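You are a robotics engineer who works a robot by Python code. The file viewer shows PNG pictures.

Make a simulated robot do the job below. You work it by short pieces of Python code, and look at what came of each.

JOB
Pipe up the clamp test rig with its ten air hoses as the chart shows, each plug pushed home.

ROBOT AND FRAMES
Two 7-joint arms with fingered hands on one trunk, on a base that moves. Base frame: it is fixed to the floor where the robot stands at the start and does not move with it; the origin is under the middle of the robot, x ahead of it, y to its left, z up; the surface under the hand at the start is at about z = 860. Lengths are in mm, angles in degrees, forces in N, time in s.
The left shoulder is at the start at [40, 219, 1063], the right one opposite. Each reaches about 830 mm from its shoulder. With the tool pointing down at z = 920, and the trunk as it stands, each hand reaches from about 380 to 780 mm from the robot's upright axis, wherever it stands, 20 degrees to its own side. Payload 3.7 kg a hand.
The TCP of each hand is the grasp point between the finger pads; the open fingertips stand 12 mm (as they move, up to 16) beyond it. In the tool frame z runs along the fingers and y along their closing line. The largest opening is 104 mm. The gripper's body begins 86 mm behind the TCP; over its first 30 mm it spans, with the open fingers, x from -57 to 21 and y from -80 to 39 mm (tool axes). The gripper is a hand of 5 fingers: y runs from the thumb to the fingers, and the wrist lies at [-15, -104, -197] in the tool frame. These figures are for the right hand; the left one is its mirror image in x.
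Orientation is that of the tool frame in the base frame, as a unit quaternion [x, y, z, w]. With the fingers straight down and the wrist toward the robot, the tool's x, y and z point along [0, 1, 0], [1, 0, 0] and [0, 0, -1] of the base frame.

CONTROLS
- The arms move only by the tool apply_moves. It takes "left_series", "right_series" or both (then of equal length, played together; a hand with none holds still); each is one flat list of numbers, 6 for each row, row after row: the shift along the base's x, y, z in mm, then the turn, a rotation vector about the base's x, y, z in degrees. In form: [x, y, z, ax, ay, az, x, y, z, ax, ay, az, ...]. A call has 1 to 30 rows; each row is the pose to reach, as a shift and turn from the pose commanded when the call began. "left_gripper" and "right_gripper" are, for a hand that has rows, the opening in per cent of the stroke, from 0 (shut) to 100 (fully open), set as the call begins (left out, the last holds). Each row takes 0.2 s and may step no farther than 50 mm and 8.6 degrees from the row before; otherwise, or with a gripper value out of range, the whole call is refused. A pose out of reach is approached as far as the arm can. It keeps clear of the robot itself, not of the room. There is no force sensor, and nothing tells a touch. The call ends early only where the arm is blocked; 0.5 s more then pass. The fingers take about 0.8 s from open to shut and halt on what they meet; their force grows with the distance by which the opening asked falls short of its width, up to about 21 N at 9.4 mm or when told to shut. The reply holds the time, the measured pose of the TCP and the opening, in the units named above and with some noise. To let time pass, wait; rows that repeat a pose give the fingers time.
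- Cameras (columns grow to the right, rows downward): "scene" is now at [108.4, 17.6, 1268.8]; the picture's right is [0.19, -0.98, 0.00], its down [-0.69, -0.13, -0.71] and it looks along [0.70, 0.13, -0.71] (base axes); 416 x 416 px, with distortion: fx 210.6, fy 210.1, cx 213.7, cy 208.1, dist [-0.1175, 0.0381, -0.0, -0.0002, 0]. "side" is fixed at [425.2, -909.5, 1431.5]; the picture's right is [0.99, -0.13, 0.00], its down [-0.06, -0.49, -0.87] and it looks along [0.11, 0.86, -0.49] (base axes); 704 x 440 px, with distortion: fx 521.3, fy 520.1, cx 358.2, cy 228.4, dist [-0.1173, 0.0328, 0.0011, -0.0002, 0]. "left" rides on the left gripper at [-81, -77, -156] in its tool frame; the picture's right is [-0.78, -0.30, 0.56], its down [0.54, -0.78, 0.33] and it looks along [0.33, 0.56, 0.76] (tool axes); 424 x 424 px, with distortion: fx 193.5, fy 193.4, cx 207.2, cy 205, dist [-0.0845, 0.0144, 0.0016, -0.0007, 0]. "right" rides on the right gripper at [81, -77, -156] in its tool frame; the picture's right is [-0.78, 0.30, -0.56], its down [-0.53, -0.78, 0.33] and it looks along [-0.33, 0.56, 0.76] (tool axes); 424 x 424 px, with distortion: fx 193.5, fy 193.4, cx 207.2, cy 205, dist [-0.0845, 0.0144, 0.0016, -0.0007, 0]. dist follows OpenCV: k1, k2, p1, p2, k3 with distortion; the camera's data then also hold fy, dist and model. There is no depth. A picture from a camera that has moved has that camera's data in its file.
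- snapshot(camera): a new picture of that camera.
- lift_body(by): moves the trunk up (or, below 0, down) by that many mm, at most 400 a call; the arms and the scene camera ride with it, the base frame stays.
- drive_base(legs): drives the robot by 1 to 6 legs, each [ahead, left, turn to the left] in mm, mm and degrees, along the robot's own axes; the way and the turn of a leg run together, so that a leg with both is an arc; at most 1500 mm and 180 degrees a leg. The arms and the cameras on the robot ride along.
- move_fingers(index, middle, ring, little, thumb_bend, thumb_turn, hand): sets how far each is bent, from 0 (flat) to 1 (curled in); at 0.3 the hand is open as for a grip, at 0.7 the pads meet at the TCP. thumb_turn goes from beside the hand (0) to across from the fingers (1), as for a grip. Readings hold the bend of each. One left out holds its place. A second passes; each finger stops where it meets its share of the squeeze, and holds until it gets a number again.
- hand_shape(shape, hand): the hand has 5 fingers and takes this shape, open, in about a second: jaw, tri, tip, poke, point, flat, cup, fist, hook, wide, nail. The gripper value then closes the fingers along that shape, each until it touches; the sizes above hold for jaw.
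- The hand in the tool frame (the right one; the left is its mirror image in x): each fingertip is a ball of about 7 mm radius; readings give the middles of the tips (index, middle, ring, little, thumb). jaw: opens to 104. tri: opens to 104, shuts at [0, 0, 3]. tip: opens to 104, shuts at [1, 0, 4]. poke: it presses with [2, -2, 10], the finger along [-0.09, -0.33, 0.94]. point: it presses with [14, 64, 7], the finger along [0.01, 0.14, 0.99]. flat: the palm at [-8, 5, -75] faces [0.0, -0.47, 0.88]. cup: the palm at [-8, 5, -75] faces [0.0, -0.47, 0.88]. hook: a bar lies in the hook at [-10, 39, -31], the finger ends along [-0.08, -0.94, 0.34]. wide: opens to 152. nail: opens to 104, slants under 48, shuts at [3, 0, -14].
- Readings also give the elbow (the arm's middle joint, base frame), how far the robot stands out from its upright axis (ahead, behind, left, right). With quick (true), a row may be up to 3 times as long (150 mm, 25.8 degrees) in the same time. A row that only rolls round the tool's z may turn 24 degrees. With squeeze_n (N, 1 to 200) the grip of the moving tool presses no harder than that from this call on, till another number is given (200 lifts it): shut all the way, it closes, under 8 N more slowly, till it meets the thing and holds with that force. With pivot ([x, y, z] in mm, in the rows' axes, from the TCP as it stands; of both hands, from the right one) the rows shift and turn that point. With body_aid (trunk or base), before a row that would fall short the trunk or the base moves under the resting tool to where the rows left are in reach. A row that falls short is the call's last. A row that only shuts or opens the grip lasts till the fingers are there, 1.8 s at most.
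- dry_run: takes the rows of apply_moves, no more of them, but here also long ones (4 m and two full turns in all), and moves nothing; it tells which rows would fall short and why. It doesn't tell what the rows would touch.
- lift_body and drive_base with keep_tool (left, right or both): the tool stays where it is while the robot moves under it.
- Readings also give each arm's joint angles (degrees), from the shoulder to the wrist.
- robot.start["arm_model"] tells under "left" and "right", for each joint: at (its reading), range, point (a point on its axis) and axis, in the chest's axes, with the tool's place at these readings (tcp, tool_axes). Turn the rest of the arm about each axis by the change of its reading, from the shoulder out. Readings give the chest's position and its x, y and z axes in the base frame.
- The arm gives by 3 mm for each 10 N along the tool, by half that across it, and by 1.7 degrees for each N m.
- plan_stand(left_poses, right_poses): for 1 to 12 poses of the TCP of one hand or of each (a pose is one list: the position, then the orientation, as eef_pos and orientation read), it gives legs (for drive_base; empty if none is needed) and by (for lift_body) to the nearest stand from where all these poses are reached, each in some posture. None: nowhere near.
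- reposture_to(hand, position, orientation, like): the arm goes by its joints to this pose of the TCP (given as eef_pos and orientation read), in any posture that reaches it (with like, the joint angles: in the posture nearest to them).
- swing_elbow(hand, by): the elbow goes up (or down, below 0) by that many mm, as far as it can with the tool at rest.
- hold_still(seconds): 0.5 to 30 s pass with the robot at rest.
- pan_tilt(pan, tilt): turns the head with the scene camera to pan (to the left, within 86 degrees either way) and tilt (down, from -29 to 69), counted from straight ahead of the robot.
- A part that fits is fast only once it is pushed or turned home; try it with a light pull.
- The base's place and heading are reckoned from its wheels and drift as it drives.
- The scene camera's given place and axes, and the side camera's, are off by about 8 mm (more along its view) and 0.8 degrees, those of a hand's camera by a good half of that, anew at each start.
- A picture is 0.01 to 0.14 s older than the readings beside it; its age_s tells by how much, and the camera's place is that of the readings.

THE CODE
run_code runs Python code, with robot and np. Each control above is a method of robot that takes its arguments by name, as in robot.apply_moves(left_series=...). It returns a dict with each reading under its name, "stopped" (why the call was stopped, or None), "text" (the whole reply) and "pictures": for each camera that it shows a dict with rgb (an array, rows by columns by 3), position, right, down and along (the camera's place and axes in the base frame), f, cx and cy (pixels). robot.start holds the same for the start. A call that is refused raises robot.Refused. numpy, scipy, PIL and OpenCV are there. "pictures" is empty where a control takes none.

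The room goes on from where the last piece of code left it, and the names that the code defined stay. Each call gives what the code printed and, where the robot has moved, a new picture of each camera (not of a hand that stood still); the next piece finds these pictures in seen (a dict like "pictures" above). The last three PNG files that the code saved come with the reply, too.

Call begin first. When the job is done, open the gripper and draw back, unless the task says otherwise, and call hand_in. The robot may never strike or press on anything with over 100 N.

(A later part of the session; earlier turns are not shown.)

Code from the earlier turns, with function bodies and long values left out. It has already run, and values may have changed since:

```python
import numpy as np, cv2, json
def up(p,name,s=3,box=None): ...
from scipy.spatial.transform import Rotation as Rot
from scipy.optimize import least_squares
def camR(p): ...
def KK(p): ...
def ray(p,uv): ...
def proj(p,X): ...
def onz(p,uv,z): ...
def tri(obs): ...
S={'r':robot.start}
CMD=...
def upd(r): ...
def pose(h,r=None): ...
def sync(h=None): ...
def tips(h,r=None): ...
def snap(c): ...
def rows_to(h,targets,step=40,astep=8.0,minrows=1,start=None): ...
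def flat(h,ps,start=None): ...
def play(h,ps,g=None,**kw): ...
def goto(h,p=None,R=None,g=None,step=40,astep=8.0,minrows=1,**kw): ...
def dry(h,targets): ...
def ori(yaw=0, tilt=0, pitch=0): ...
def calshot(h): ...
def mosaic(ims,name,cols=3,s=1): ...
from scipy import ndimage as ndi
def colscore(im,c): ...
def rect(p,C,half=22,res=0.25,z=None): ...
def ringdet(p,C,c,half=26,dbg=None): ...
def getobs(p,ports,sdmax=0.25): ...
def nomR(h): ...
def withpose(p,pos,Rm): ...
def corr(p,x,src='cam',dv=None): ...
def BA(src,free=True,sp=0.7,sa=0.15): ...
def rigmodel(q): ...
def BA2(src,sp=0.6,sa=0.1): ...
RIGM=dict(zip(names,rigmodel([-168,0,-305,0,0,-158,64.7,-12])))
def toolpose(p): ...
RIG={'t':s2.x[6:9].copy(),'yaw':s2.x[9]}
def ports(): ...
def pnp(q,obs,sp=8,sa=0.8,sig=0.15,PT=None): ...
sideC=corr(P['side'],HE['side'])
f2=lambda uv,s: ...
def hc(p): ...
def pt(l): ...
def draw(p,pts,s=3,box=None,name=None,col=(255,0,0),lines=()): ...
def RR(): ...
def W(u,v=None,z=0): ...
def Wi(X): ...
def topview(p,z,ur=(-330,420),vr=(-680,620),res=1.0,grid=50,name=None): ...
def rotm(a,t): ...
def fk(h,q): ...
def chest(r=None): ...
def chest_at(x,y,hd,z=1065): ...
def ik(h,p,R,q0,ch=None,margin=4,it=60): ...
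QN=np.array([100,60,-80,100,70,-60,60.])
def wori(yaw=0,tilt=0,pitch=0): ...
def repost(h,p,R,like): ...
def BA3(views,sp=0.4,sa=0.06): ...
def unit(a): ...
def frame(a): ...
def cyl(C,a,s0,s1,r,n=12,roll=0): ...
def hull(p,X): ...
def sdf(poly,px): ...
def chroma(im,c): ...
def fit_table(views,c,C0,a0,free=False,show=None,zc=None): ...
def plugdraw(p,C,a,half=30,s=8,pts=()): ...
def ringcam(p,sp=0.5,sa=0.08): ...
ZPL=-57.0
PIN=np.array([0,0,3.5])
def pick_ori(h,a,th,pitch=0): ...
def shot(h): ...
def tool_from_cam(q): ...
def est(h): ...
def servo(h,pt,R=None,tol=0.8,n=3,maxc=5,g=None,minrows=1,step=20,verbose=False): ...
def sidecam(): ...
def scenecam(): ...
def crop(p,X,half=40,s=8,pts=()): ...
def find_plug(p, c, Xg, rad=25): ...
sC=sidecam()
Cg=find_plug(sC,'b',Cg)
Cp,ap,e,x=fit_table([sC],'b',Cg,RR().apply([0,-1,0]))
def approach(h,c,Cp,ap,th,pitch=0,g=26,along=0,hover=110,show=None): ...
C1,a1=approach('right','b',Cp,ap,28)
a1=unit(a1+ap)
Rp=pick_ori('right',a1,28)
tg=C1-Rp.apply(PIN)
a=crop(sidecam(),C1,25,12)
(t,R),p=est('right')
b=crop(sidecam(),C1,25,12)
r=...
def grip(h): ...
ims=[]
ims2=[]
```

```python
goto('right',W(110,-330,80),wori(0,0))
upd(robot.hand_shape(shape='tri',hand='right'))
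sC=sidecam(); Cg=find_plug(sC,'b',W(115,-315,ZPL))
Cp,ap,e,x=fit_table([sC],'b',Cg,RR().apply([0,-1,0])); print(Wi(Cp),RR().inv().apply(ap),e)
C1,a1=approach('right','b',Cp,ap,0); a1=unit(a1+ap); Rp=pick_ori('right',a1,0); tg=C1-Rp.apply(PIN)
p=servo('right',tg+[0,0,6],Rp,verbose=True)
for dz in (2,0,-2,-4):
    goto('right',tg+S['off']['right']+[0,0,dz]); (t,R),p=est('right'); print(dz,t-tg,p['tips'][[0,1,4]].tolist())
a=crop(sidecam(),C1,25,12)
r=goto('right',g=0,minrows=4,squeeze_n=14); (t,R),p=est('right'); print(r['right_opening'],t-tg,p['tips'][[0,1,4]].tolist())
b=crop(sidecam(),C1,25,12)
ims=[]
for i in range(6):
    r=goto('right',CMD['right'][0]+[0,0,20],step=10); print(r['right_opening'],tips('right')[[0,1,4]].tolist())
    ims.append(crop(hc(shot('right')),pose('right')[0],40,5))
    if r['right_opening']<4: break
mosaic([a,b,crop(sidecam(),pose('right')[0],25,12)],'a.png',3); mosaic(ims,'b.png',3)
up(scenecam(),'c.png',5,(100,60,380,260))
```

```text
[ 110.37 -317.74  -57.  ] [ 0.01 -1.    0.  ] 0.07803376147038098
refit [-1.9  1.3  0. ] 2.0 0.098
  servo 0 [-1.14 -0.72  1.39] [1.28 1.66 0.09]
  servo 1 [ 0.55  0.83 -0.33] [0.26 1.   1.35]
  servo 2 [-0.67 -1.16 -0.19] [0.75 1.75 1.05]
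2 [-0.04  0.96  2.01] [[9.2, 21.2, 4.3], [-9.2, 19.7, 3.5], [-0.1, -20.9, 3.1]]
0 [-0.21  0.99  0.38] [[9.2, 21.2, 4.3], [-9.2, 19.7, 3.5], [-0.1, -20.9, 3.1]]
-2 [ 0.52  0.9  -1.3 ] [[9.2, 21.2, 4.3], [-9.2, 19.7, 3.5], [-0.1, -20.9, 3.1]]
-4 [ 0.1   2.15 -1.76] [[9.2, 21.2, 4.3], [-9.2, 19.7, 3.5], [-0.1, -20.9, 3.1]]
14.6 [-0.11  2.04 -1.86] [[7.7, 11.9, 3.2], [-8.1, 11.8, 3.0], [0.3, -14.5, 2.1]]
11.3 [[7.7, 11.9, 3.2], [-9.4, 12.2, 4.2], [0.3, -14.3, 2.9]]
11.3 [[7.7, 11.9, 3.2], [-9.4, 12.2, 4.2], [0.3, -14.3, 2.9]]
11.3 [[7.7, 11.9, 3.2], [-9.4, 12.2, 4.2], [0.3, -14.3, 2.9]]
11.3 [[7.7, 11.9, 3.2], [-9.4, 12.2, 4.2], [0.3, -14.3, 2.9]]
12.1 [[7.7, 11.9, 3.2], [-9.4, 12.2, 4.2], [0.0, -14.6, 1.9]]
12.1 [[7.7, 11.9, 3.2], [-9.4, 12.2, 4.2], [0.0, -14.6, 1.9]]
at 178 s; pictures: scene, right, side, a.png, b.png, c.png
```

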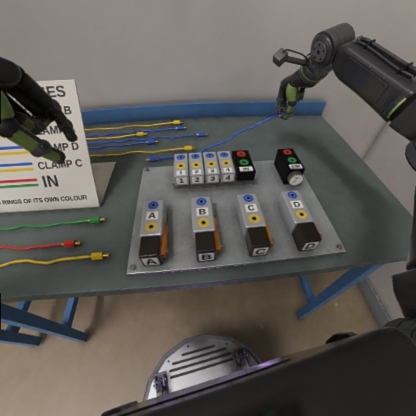

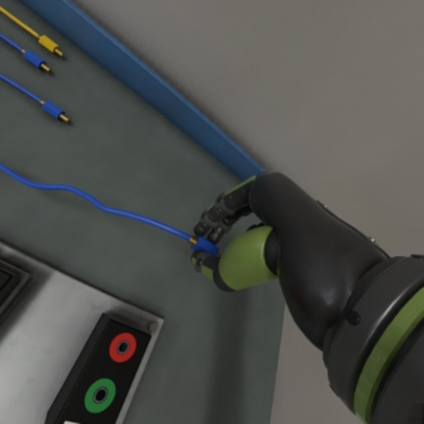

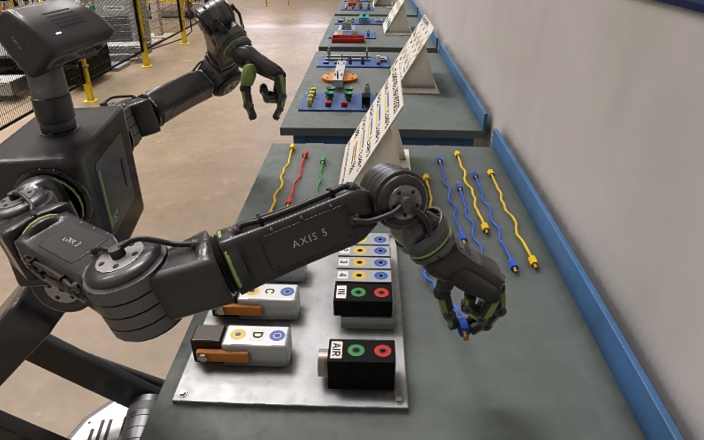

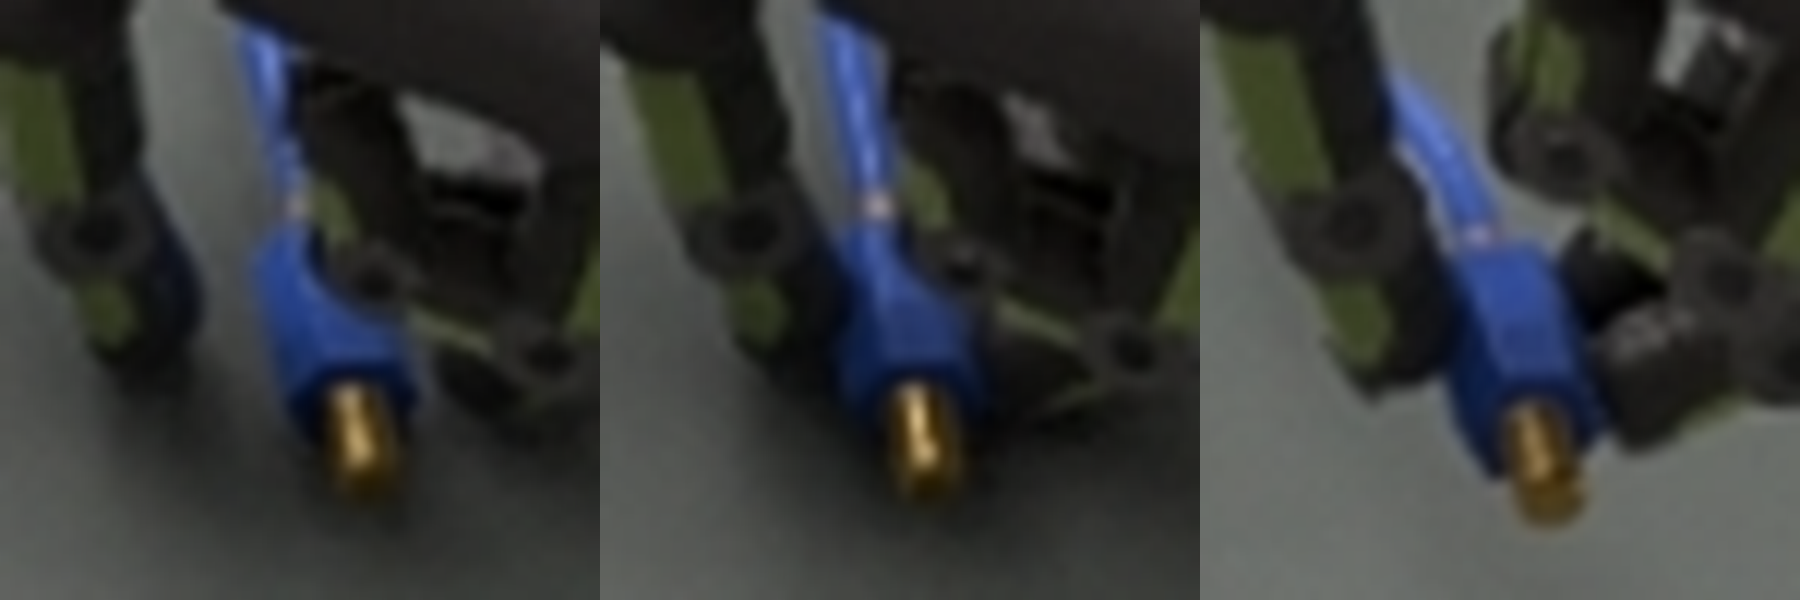

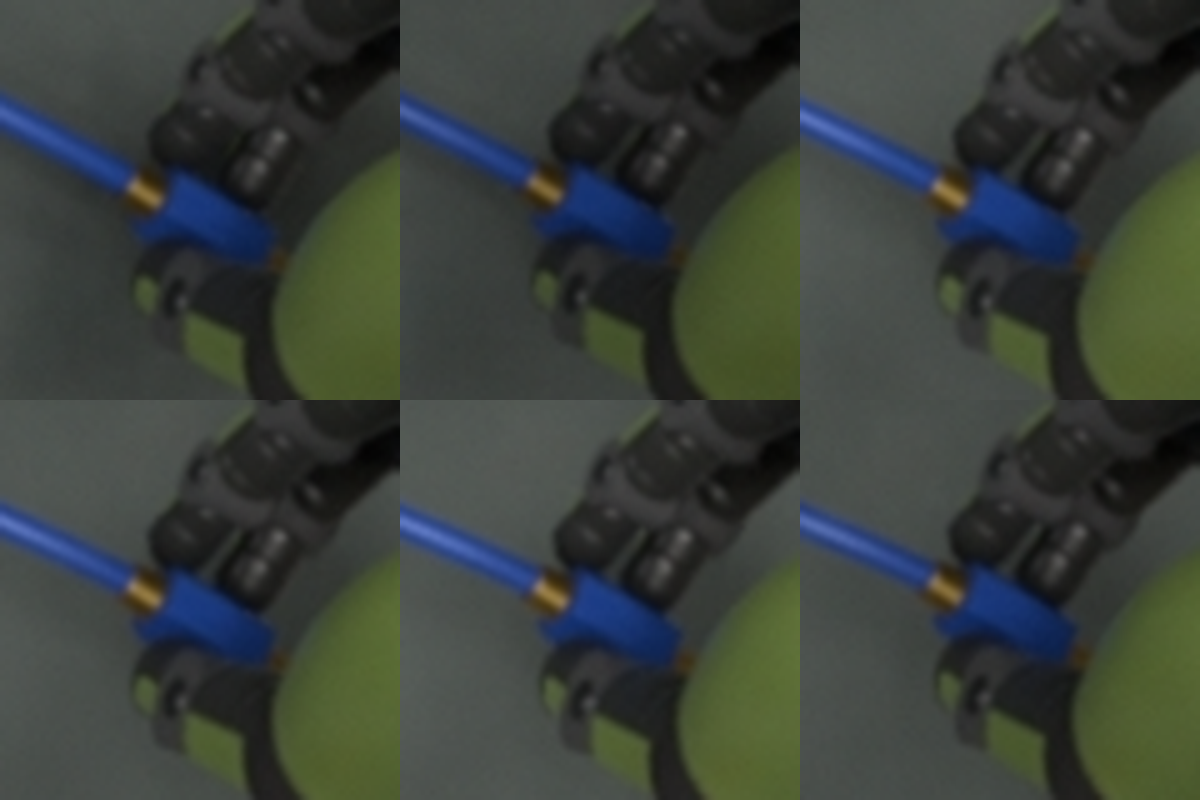

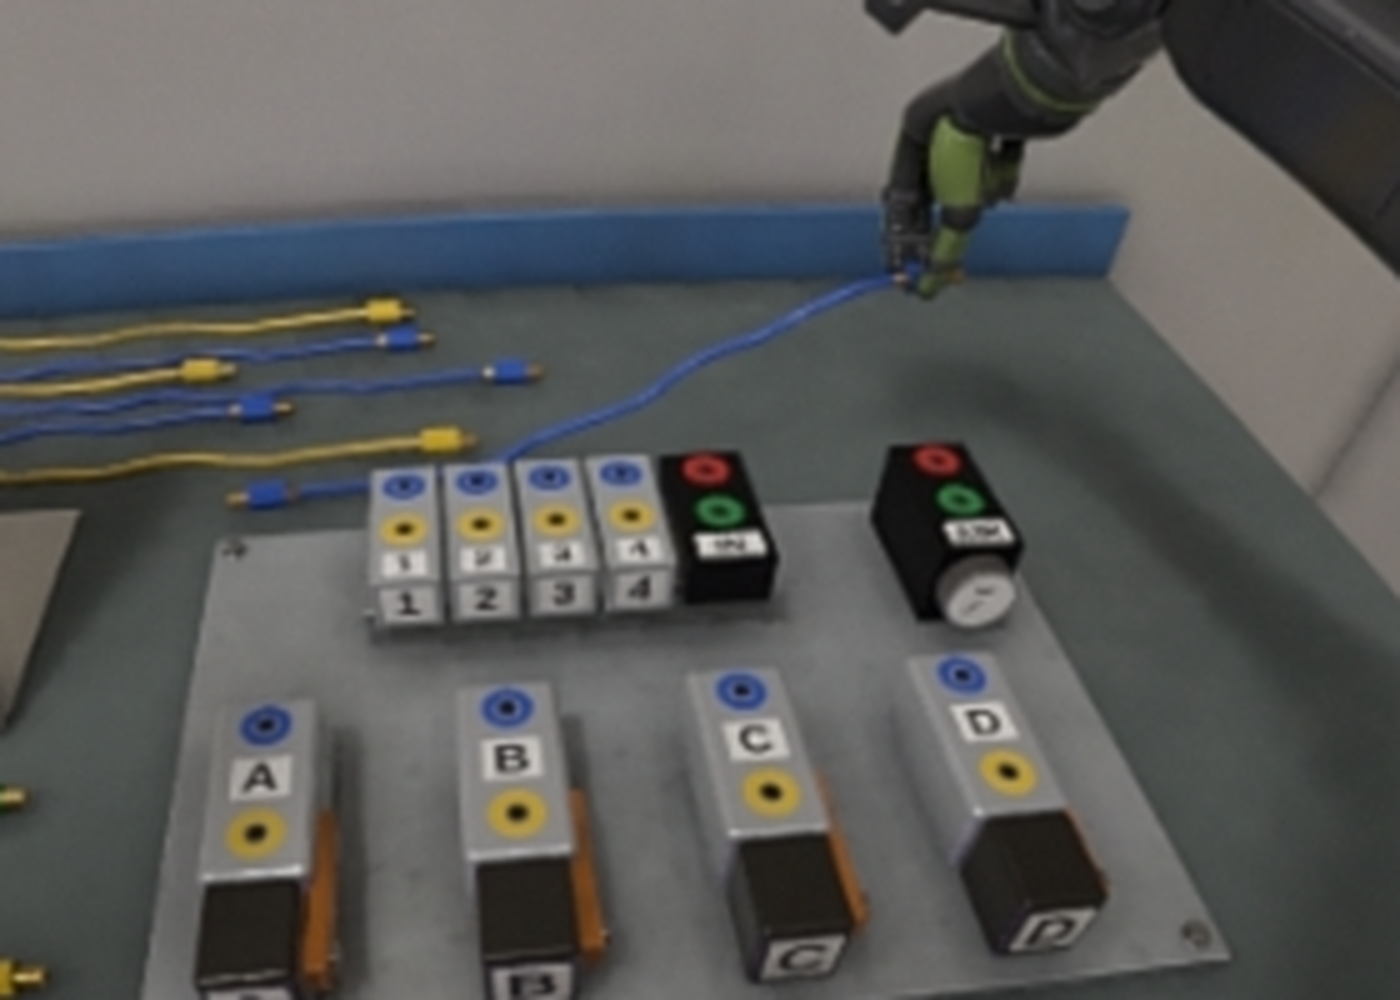

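```python
print(dry('right',[(W(110,-260,110),wori(0,45)),(W(100,-200,110),wori(0,90))])['text'][:200])
ims=[];ims2=[]
for pp,R in [(W(110,-290,90),wori(0,30)),(W(110,-250,110),wori(0,60)),(W(100,-200,110),wori(0,90))]:
    r=goto('right',pp,R,step=15,astep=4); print(r['right_opening'],tips('right')[[0,1,4]].tolist(),r['right_elbow'])
    ims.append(crop(hc(shot('right')),pose('right')[0],40,5)); ims2.append(scenecam()['rgb'][20:220,100:380])
    if r['right_opening']<4: break
mosaic(ims,'a.png',3); mosaic(ims2,'b.png',2,2.5)
up(snap('left'),'c.png',4,(130,0,424,240))
```

```text
every row is in reach
right fingertips at the last pose, as now bent (base frame): [[668.0, -280.0, 1035.0], [668.0, -281.0, 1018.0], [641.0, -346.0, 1002.0], [639.0, -350.0, 991.0], [642.0, -278.0, 1
12.1 [[7.7, 11.9, 3.2], [-9.4, 12.2, 4.2], [0.0, -14.6, 1.9]] [245.4, -462.0, 1089.6]
12.1 [[7.9, 10.4, 4.2], [-9.4, 12.2, 4.2], [0.0, -14.6, 1.9]] [241.9, -465.4, 1047.1]
0.1 [[9.5, 2.9, 4.0], [-9.4, 2.6, 3.2], [0.4, -2.6, 2.3]] [227.9, -456.9, 971.9]
at 184 s; pictures: scene, right, side, a.png, b.png, c.png
```

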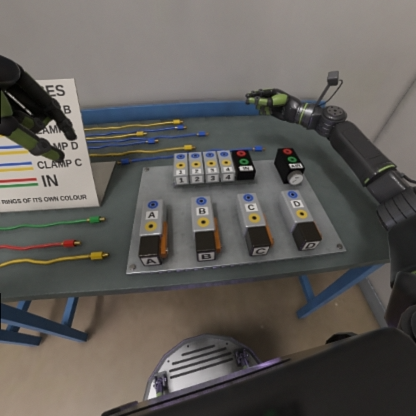

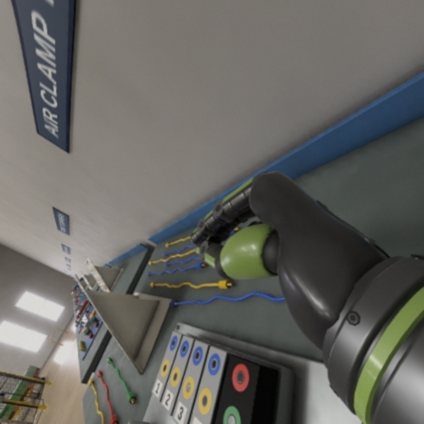

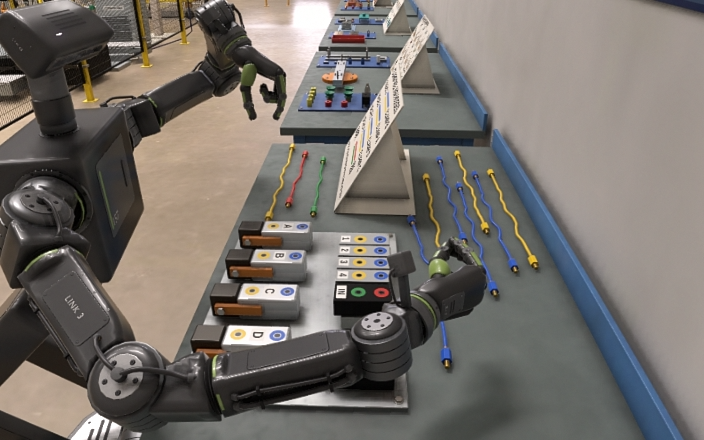

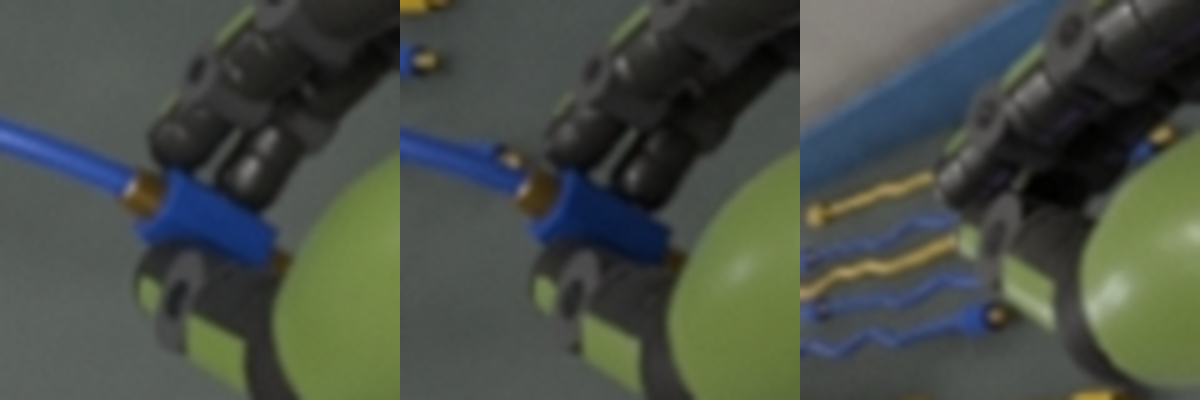

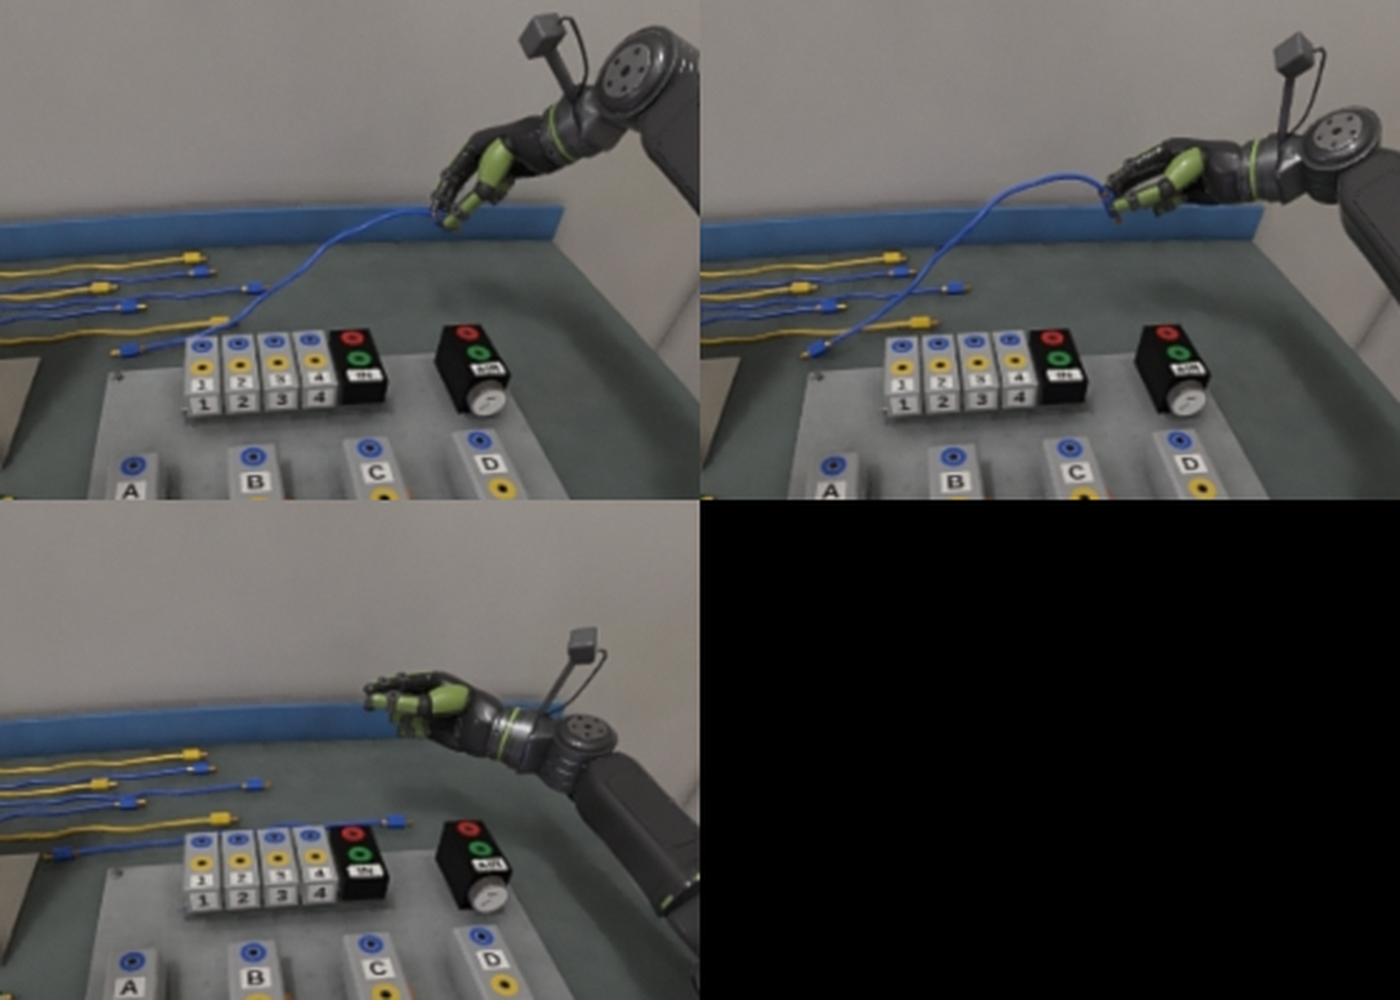

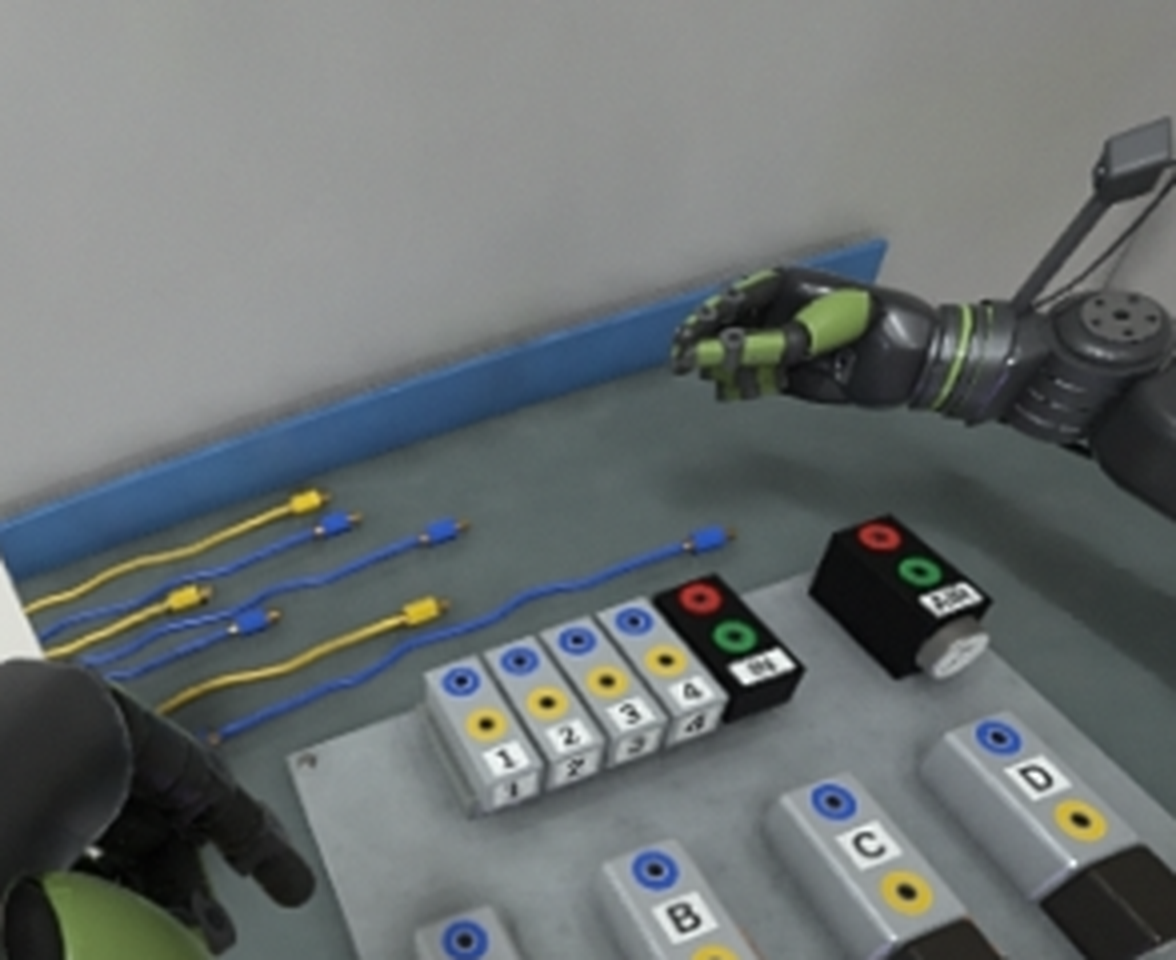

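```python
goto('right',W(-50,-330,200),wori(0,30),g=26)
upd(robot.pan_tilt(pan=-70,tilt=45)); pA=scenecam()
upd(robot.pan_tilt(pan=0,tilt=69)); pB=scenecam()
upd(robot.pan_tilt(pan=-12,tilt=45))
mosaic([pA,pB],'a.png',2,2)
print(S['r']['stands out'],S['r']['chest position'])
def scan(h,poses,bases,z=1065,hd=0):
    print(' '*14,' '.join(f'{k:>6}' for k in poses))
    for (u,v) in bases:
        b=W(u,v); ch=chest_at(b[0],b[1],RIG['yaw']+hd,z)
        print(f'{str((u,v)):14}',' '.join(f'{round(min(ik(h,p,R,q0,ch)[1] for q0 in (QN,[60,30,-40,90,70,-40,60]))):6d}' for k,(p,R) in poses.items()))
bases=[(-590,-20),(-590,-150),(-520,-150),(-520,-250),(-470,-150),(-470,-250),(-470,-50)]
scan('left',{'B0':(W(90,-230,-54),wori(0,0)),'B0t':(W(90,-230,-54),wori(-20,0)),'Y1':(W(127,-20,-54),wori(0,0)),'B2':(W(211,-75,-54),wori(0,0)),'Y3':(W(311,18,-54),wori(0,0)),'G':(W(-151,210,-54),wori(0,0)),'hi1':(W(0,0,450),wori(0,-70)),'hiD':(W(-218,-265,450),wori(0,-70)),'hiA':(W(-218,65,450),wori(0,-70)),'hiAIR':(W(0,-305,330),wori(0,-70))},bases)
scan('right',{'1b':(W(0,0,15),wori(20,35)),'1b45':(W(0,0,15),wori(50,35)),'Ay':(W(-218,65,5),wori(0,35)),'Dy':(W(-218,-265,5),wori(0,35)),'Dy-45':(W(-218,-265,5),wori(-45,35)),'By-45':(W(-218,-45,5),wori(-45,35)),'AIRr':(W(0,-305,15),wori(0,35))},bases)
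```

```text
[542.0, 395.0, 522.0, 582.0] [0.6, -1.0, 1070.1]
                   B0    B0t     Y1     B2     Y3      G    hi1    hiD    hiA  hiAIR
(-590, -20)        70     54      0     85    163      0      0      0      0      0
(-590, -150)        0      0      0     54    148      0      0      0      0      0
(-520, -150)        0      0      0      0     73      0      0      0      0      0
(-520, -250)        0      0      0      0     75      0      0      0      0      0
(-470, -150)        0      0      0      0     44      8      0      0      0      0
(-470, -250)        0      0      0      0     33      0      0      0      0      0
(-470, -50)         0      0      0      0     37     43      0      0      0      0
                   1b   1b45     Ay     Dy  Dy-45  By-45   AIRr
(-590, -20)         0      0      0      0     52      9      0
(-590, -150)        0      4      0     12     40     14      0
(-520, -150)        0      0      0     59    107     49      0
(-520, -250)        0      0     48     50     50     41      0
(-470, -150)        0      0      0     91     99     74      0
(-470, -250)        0      0     84     80     80     66      0
(-470, -50)         0      0      9     57    134     77      0
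at 191 s; pictures: scene, right, side, a.png
```

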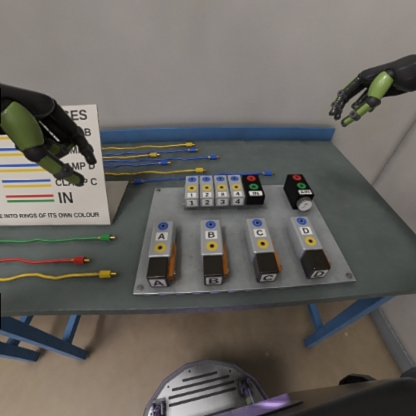

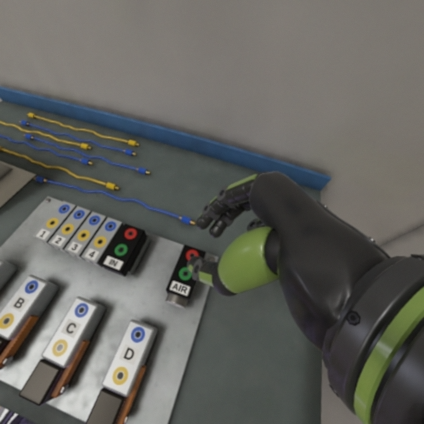

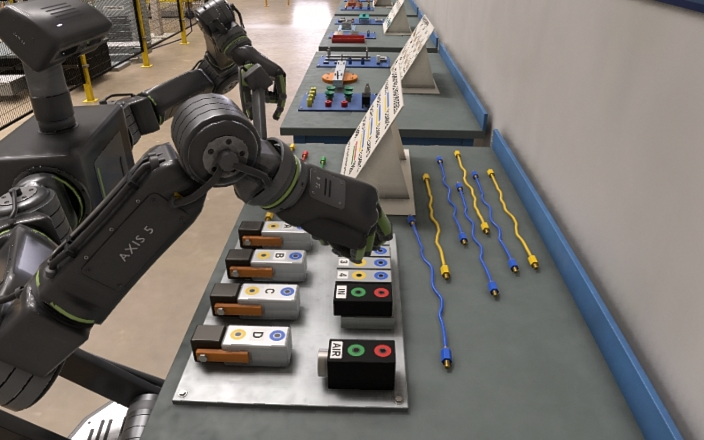

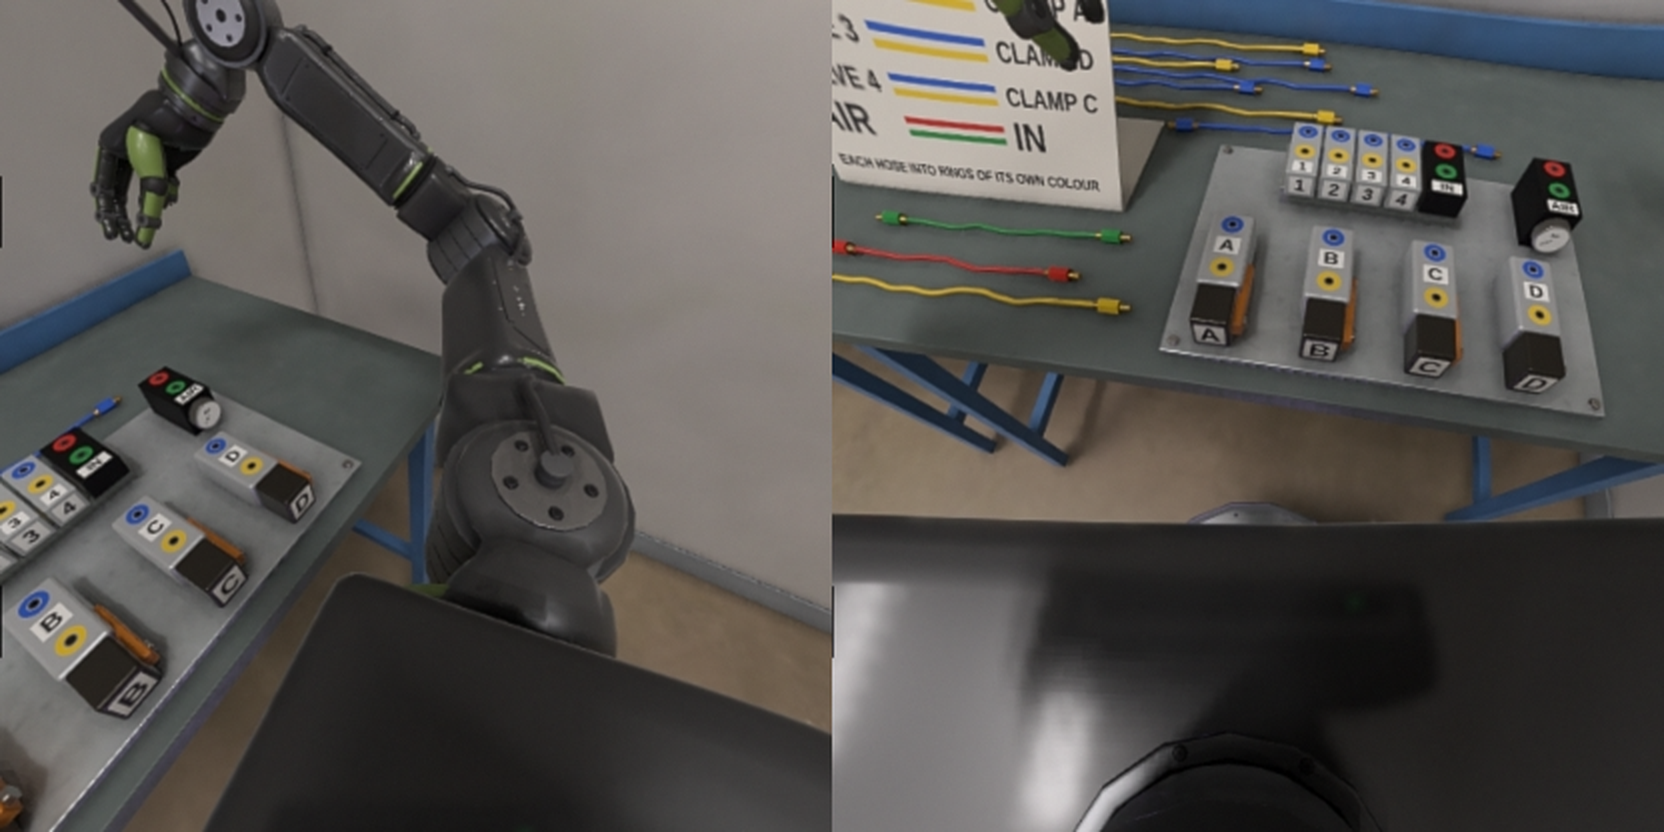

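```python
for uv in [(636,553),(830,640)]: print('wall',Wi(onz(pA,f2(uv,2),0)))
for uv in [(412,585),(425,430)]: print('leg',Wi(onz(pA,f2(uv,2),0)))
for uv in [(1481-832,500),(1066-832,464),(996-832,450)]: print('leg foot',Wi(onz(pB,f2(uv,2),0)))
sS=scenecam()
for uv in [(322,333),(310,305)]: print('leg',Wi(onz(sS,uv,0)))
for uv in [(205,360),(147,400),(268,395)]: print('base front',Wi(onz(sS,uv,250)),onz(sS,uv,250))
print('table right', Wi(onz(pA,f2((440,355),2),852)),Wi(onz(pA,f2((190,277),2),852)),'front',Wi(onz(pA,f2((100,800),2),852)))
print('chest corner',tri([(pA,f2((345,574),2)),(sidecam(),(131,118))]))
up(sidecam(),'a.png',3,(0,0,400,440))
```

```text
wall [ -855.4  -1007.45  -916.85]
wall [-1448.35  -992.62  -916.85]
leg [-246.96 -560.09 -916.85]
leg [   37.44 -1157.79  -916.85]
leg foot [-189.63 -667.31 -916.85]
leg foot [-278.14  610.56 -916.85]
leg foot [-273.76  854.39 -916.85]
leg [-226.97 -673.68 -916.85]
leg [ -65.67 -659.15 -916.85]
base front [-340.53  -16.82 -666.85] [248.92 -32.9  250.  ]
base front [-462.6   204.84 -666.85] [162.17 204.81 250.  ]
base front [-472.77 -253.23 -666.85] [  82.1  -246.32  250.  ]
table right [-280.39 -618.93  -64.85] [ 346.88 -607.81  -64.85] front [-313.53   13.69  -64.85]
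chest corner (array([ 132.29, -113.3 , 1174.94]), array([52.49, 52.49]))
at 191 s; pictures: a.png
```

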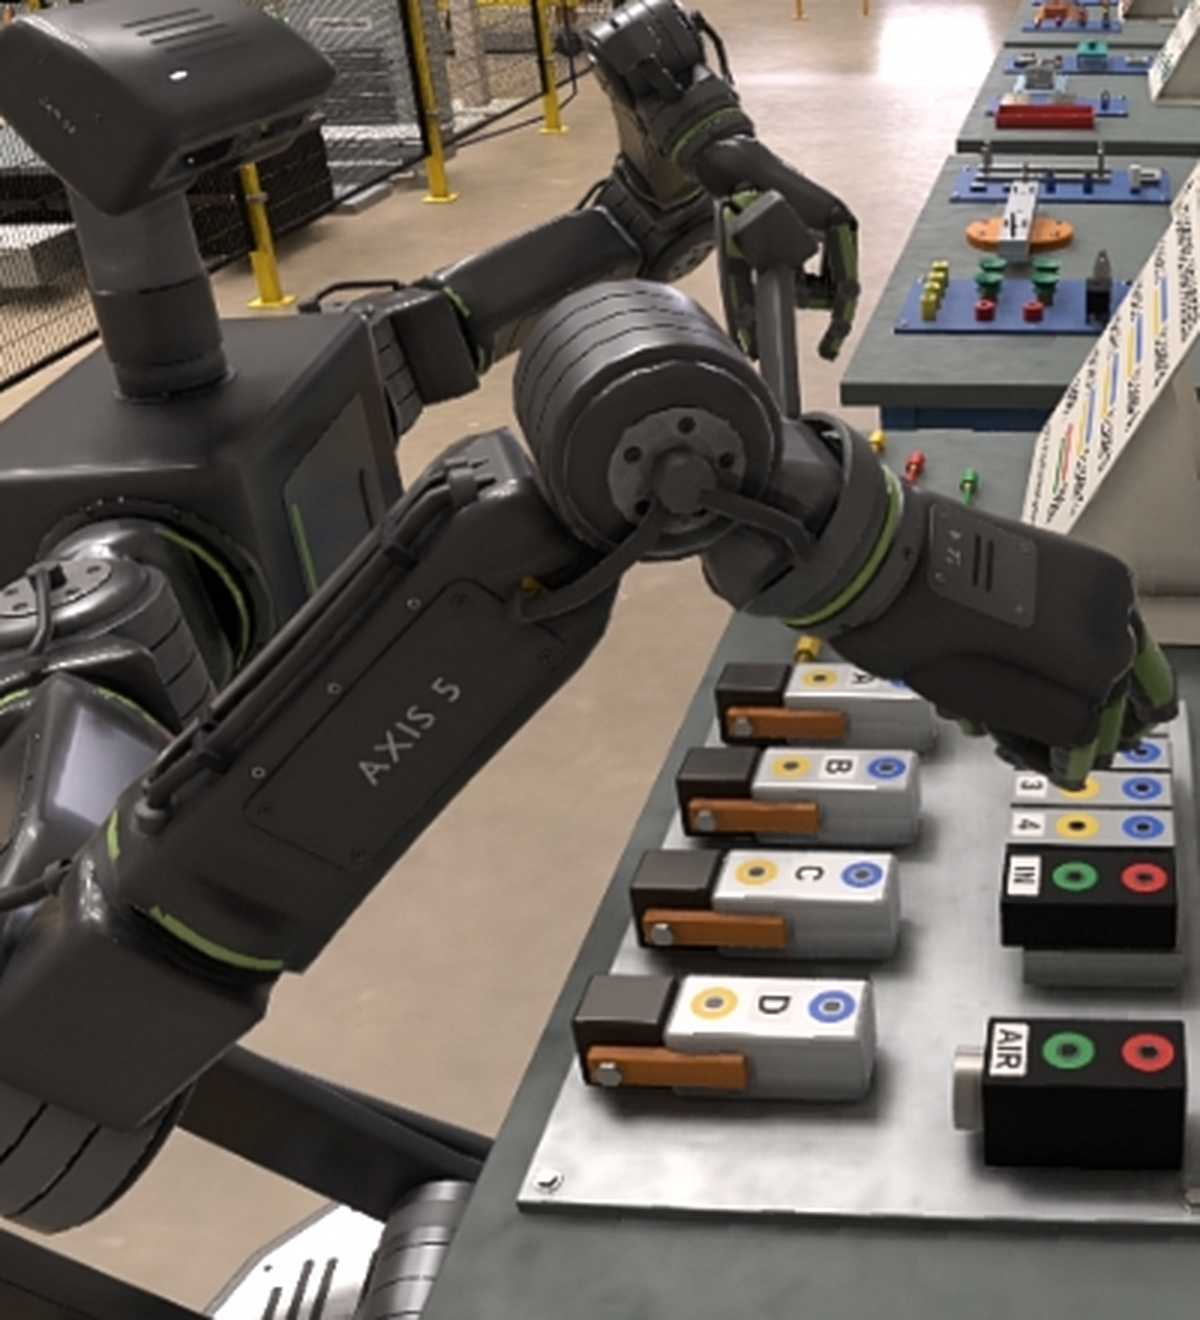

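```python
SIDE_rig=(Wi(sideC['position']),RR().inv().as_matrix()@camR(sideC))
def sidecam():
    return withpose(snap('side'),W(SIDE_rig[0]),RR().as_matrix()@SIDE_rig[1])
def base_rig():
    x,y,hd=S['r']['robot x, y, heading']; b=Wi([x,y,0]); return b[0],b[1],hd-RIG['yaw']
def drive_to(u,v,hd=0,**kw):
    x,y,h0=S['r']['robot x, y, heading']; b=W(u,v); d=Rot.from_euler('z',-h0,degrees=True).apply([b[0]-x,b[1]-y,0]); dh=RIG['yaw']+hd-h0
    legs=[[float(d[0]),float(d[1]),0.]]
    if abs(dh)>0.7: legs.append([0.,0.,float(dh)])
    r=upd(robot.drive_base(legs=legs,**kw)); sync(); S['off']={}; print('base',np.round(base_rig(),1)); return r
def relocate(cams,verbose=True,fitz=True):
    for it in range(2):
        obs=[getobs(q,ports(),0.3 if q['f']<200 else 0.5) for q in cams]
        if sum(map(len,obs))<4: print('relocate: too few rings'); return
        x0=np.r_[RIG['t'],RIG['yaw']]
        def f(x):
            R=Rot.from_euler('z',x[3],degrees=True); res=[]
            for i,(q,o) in enumerate(zip(cams,obs)):
                dv=x[4+6*i:10+6*i]; w=1 if 'hand' in q else 3
                if o: res.append(((proj(corr(q,dv),R.apply([RIGM[k] for k in o])+x[:3])-np.array(list(o.values())))/0.08).ravel())
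                res.append(dv/(np.array([.4]*3+[.06]*3)*w))
            res.append([(x[2]-916.85)/0.4])
            return np.concatenate(res)
        s=least_squares(f,np.r_[x0,np.zeros(6*len(cams))],loss='soft_l1',f_scale=2)
        RIG['t']=s.x[:3].copy(); RIG['yaw']=s.x[3]
        if verbose: print('relocate',[len(o) for o in obs],s.x[:4]-x0,round(s.cost,1))
drive_to(-590,-150)
upd(robot.pan_tilt(pan=5,tilt=45))
relocate([scenecam(),hc(shot('left')),hc(shot('right'))]); print(base_rig())
```

```text
base [-592.4 -148.6   -0.2]
relocate [14, 11, 4] [-0.04  2.95  0.05  0.15] 14.3
relocate [14, 12, 4] [ 0.01 -0.04  0.    0.01] 14.7
(np.float64(-592.2999821320615), np.float64(-149.91209813624786), np.float64(-0.3640774675807954))
at 195 s; pictures: scene, right, left, side
```

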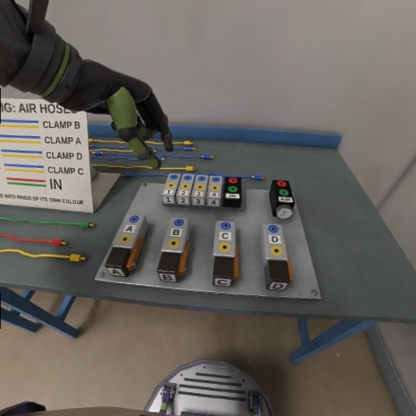

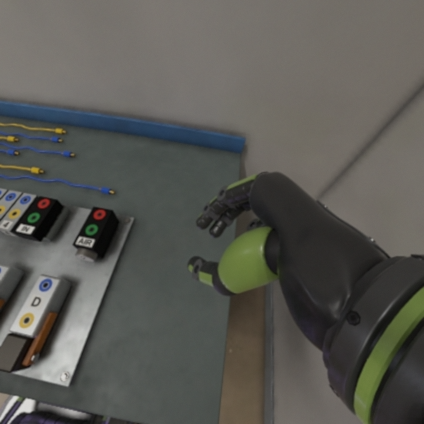

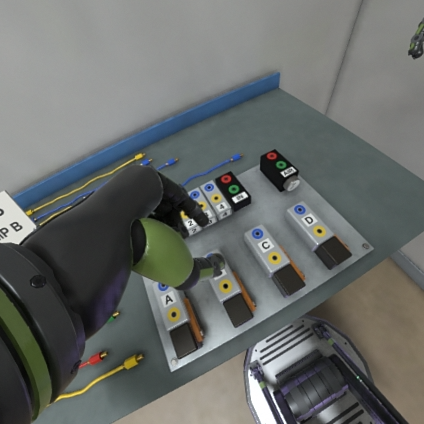

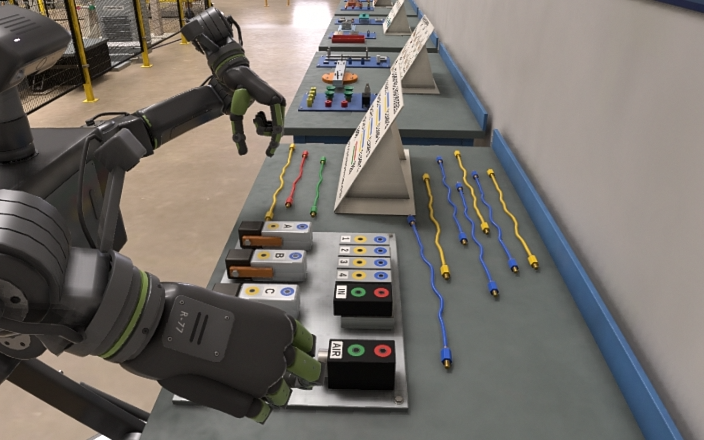

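```python
def pick_tri(h,c,Cp,ap,flip=False,pitch=0,sq=21,hover=110,along=0,g=26,press=3.5,th=0):
    # flip: the plug points to the index side of the hand
    s=-1 if flip else 1
    Rp=pick_ori(h,s*ap,th,pitch)
    goto(h,Cp+[0,0,hover],Rp,g=g)
    if not S['ok']: return
    goto(h,Cp-Rp.apply(PIN)+[0,0,30],Rp,step=25)
    if not S['ok']: return
    p=shot(h); q=hc(p); Cg=find_plug(q,c,Cp,14); C1,a1,e,x=fit_table([q],c,Cg,ap)
    print('refit',(C1-Cp).round(1),np.degrees(np.arcsin(np.cross(ap,a1)[2])).round(1),round(e,3))
    S.setdefault('off',{})[h]=np.clip(CMD[h][0]-p['avg'][0],-3,3)
    ims=[plugdraw(q,C1,a1,40,6)]
    Rp=pick_ori(h,s*a1,th,pitch); tg=C1+along*a1-Rp.apply(PIN)
    p=servo(h,tg+[0,0,5],Rp); q=hc(p); C2,a2,e,x=fit_table([q],c,C1,a1); print('refit2',(C2-C1).round(1),round(e,3))
    ims.append(plugdraw(q,C2,a2,40,6))
    d=(C2-C1)*.5 if np.linalg.norm(C2-C1)<4 else 0*C2
    goto(h,tg+d+S['off'][h]+[0,0,-press],minrows=2); (t,R),p=est(h); print('down',R.inv().apply(t-tg-d),(t-tg)[2].round(1))
    r=goto(h,g=0,minrows=4,squeeze_n=sq); print(r[h+'_opening'],tips(h)[[0,1,4]].tolist())
    r=goto(h,CMD[h][0]+[0,0,16],step=8); print(r[h+'_opening'],tips(h)[[0,1,4]].tolist())
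    ims.append(crop(hc(shot(h)),pose(h)[0],40,6)); mosaic(ims,'a.png',3)
    return C1,a1
upd(robot.hand_shape(shape='tri',hand='left'))
sC=sidecam(); Cg=find_plug(sC,'b',onz(sC,(446,355),W(0,0,ZPL)[2]))
Cp,ap,e,x=fit_table([sC],'b',Cg,RR().apply([0,-1,0])); print(Wi(Cp),RR().inv().apply(ap),e)
Rp=pick_ori('left',-ap,0)
print(dry('left',[(Cp+[0,0,150],Rp),(Cp,Rp)])['text'][:300])
pick_tri('left','b',Cp,ap,flip=True,hover=150)
```

```text
[ 102.33 -253.15  -57.  ] [-0.1 -1.   0. ] 0.07438623001372191
left hand would fall short: row 1, 2 (row 1: the arm is stretched; short by 28.0 mm and 2.0 degrees; no clear posture reaches the last pose from here; it does with the base 100.0 mm ahead and 0.0 to the left; it does with the tool turned by [-7.0, -29.0, 0.0] degrees about the base axes; with body_a
OFF left err 25.6 1.8 at [ 633.3 -313.7 1015.6] clock: 199.0
left_eef_pos: [633.3, -313.7, 1015.6]
left_orientation: [0.791, 0.612, -0.012, 0.009]
left_opening: 27.7
left_shape: tri
left_bend: [0.6, 0.6, 0.95, 0.96, 0.6, 1.0]
left_fingertips: [[-8.4, 21.1, 4.0], [9.2, 20.4, 2.7], [25.4, -7.1, -55.4], [35.9, -8.9, -62.0], [-0.7, -20.6, 2.9]]
left_joint angles: [104.7, -22.2, -82.3, 8.5, 75.0, -69.5, 27.7]
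left_elbow: [303.9, -95.1, 1146.6]
left
at 199 s; pictures: scene, left, side
```

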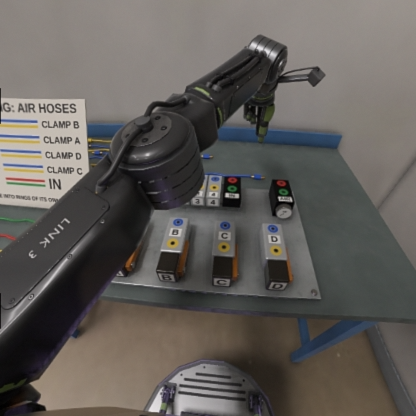

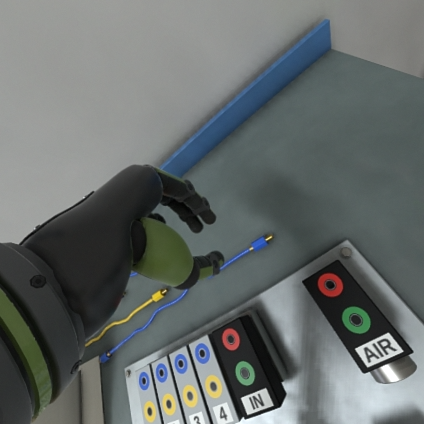

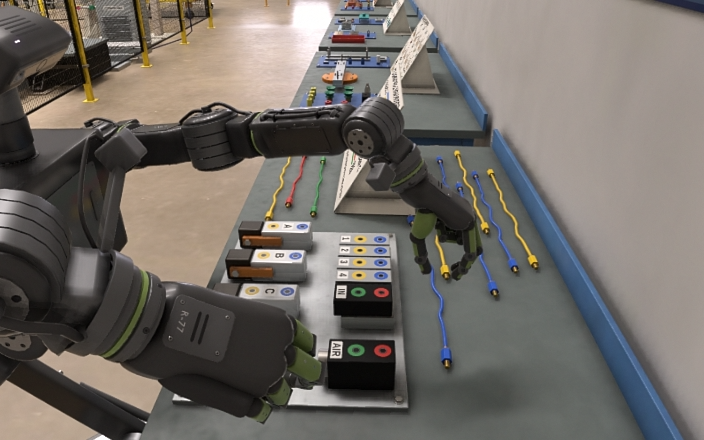

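```python
class Short(Exception): pass
def goto(h,p=None,R=None,g=None,step=40,astep=8.0,minrows=1,check=True,**kw):
    p=CMD[h][0] if p is None else np.array(p,float); R=CMD[h][1] if R is None else R
    if check and (np.linalg.norm(p-CMD[h][0])>12 or (R*CMD[h][1].inv()).magnitude()>.05):
        t=dry(h,[(p,R)])['text']
        if 'every row' not in t: raise Short(t.split(h+' fingertips')[0])
    return play(h,rows_to(h,[(p,R)],step,astep,minrows),g,**kw)
goto('left',W(0,-180,130))
Cr,ar=Wi(Cp),RR().inv().apply(ap)
drive_to(-525,-150)
relocate([scenecam(),hc(shot('left')),hc(shot('right'))])
Cp,ap=W(Cr),RR().apply(ar)
pick_tri('left','b',Cp,ap,flip=True,hover=130)
```

```text
base [-525.3 -148.1   -0.3]
relocate [17, 12, 3] [-0.68  0.3   0.24 -0.04] 10.5
relocate [17, 12, 3] [ 0.01 -0.01  0.   -0.  ] 10.5
refit [-0.4 -1.   0. ] 0.6 0.132
refit2 [ 0.  -0.5  0. ] 0.102
down [-0.   -1.1   2.39] -2.4
10.1 [[-8.8, 11.1, 4.2], [8.8, 10.4, 2.6], [-0.4, -13.5, 2.7]]
11.0 [[-8.0, 12.1, 4.0], [9.1, 11.4, 3.6], [-0.2, -14.7, 3.5]]
at 211 s; pictures: scene, right, left, side, a.png
```

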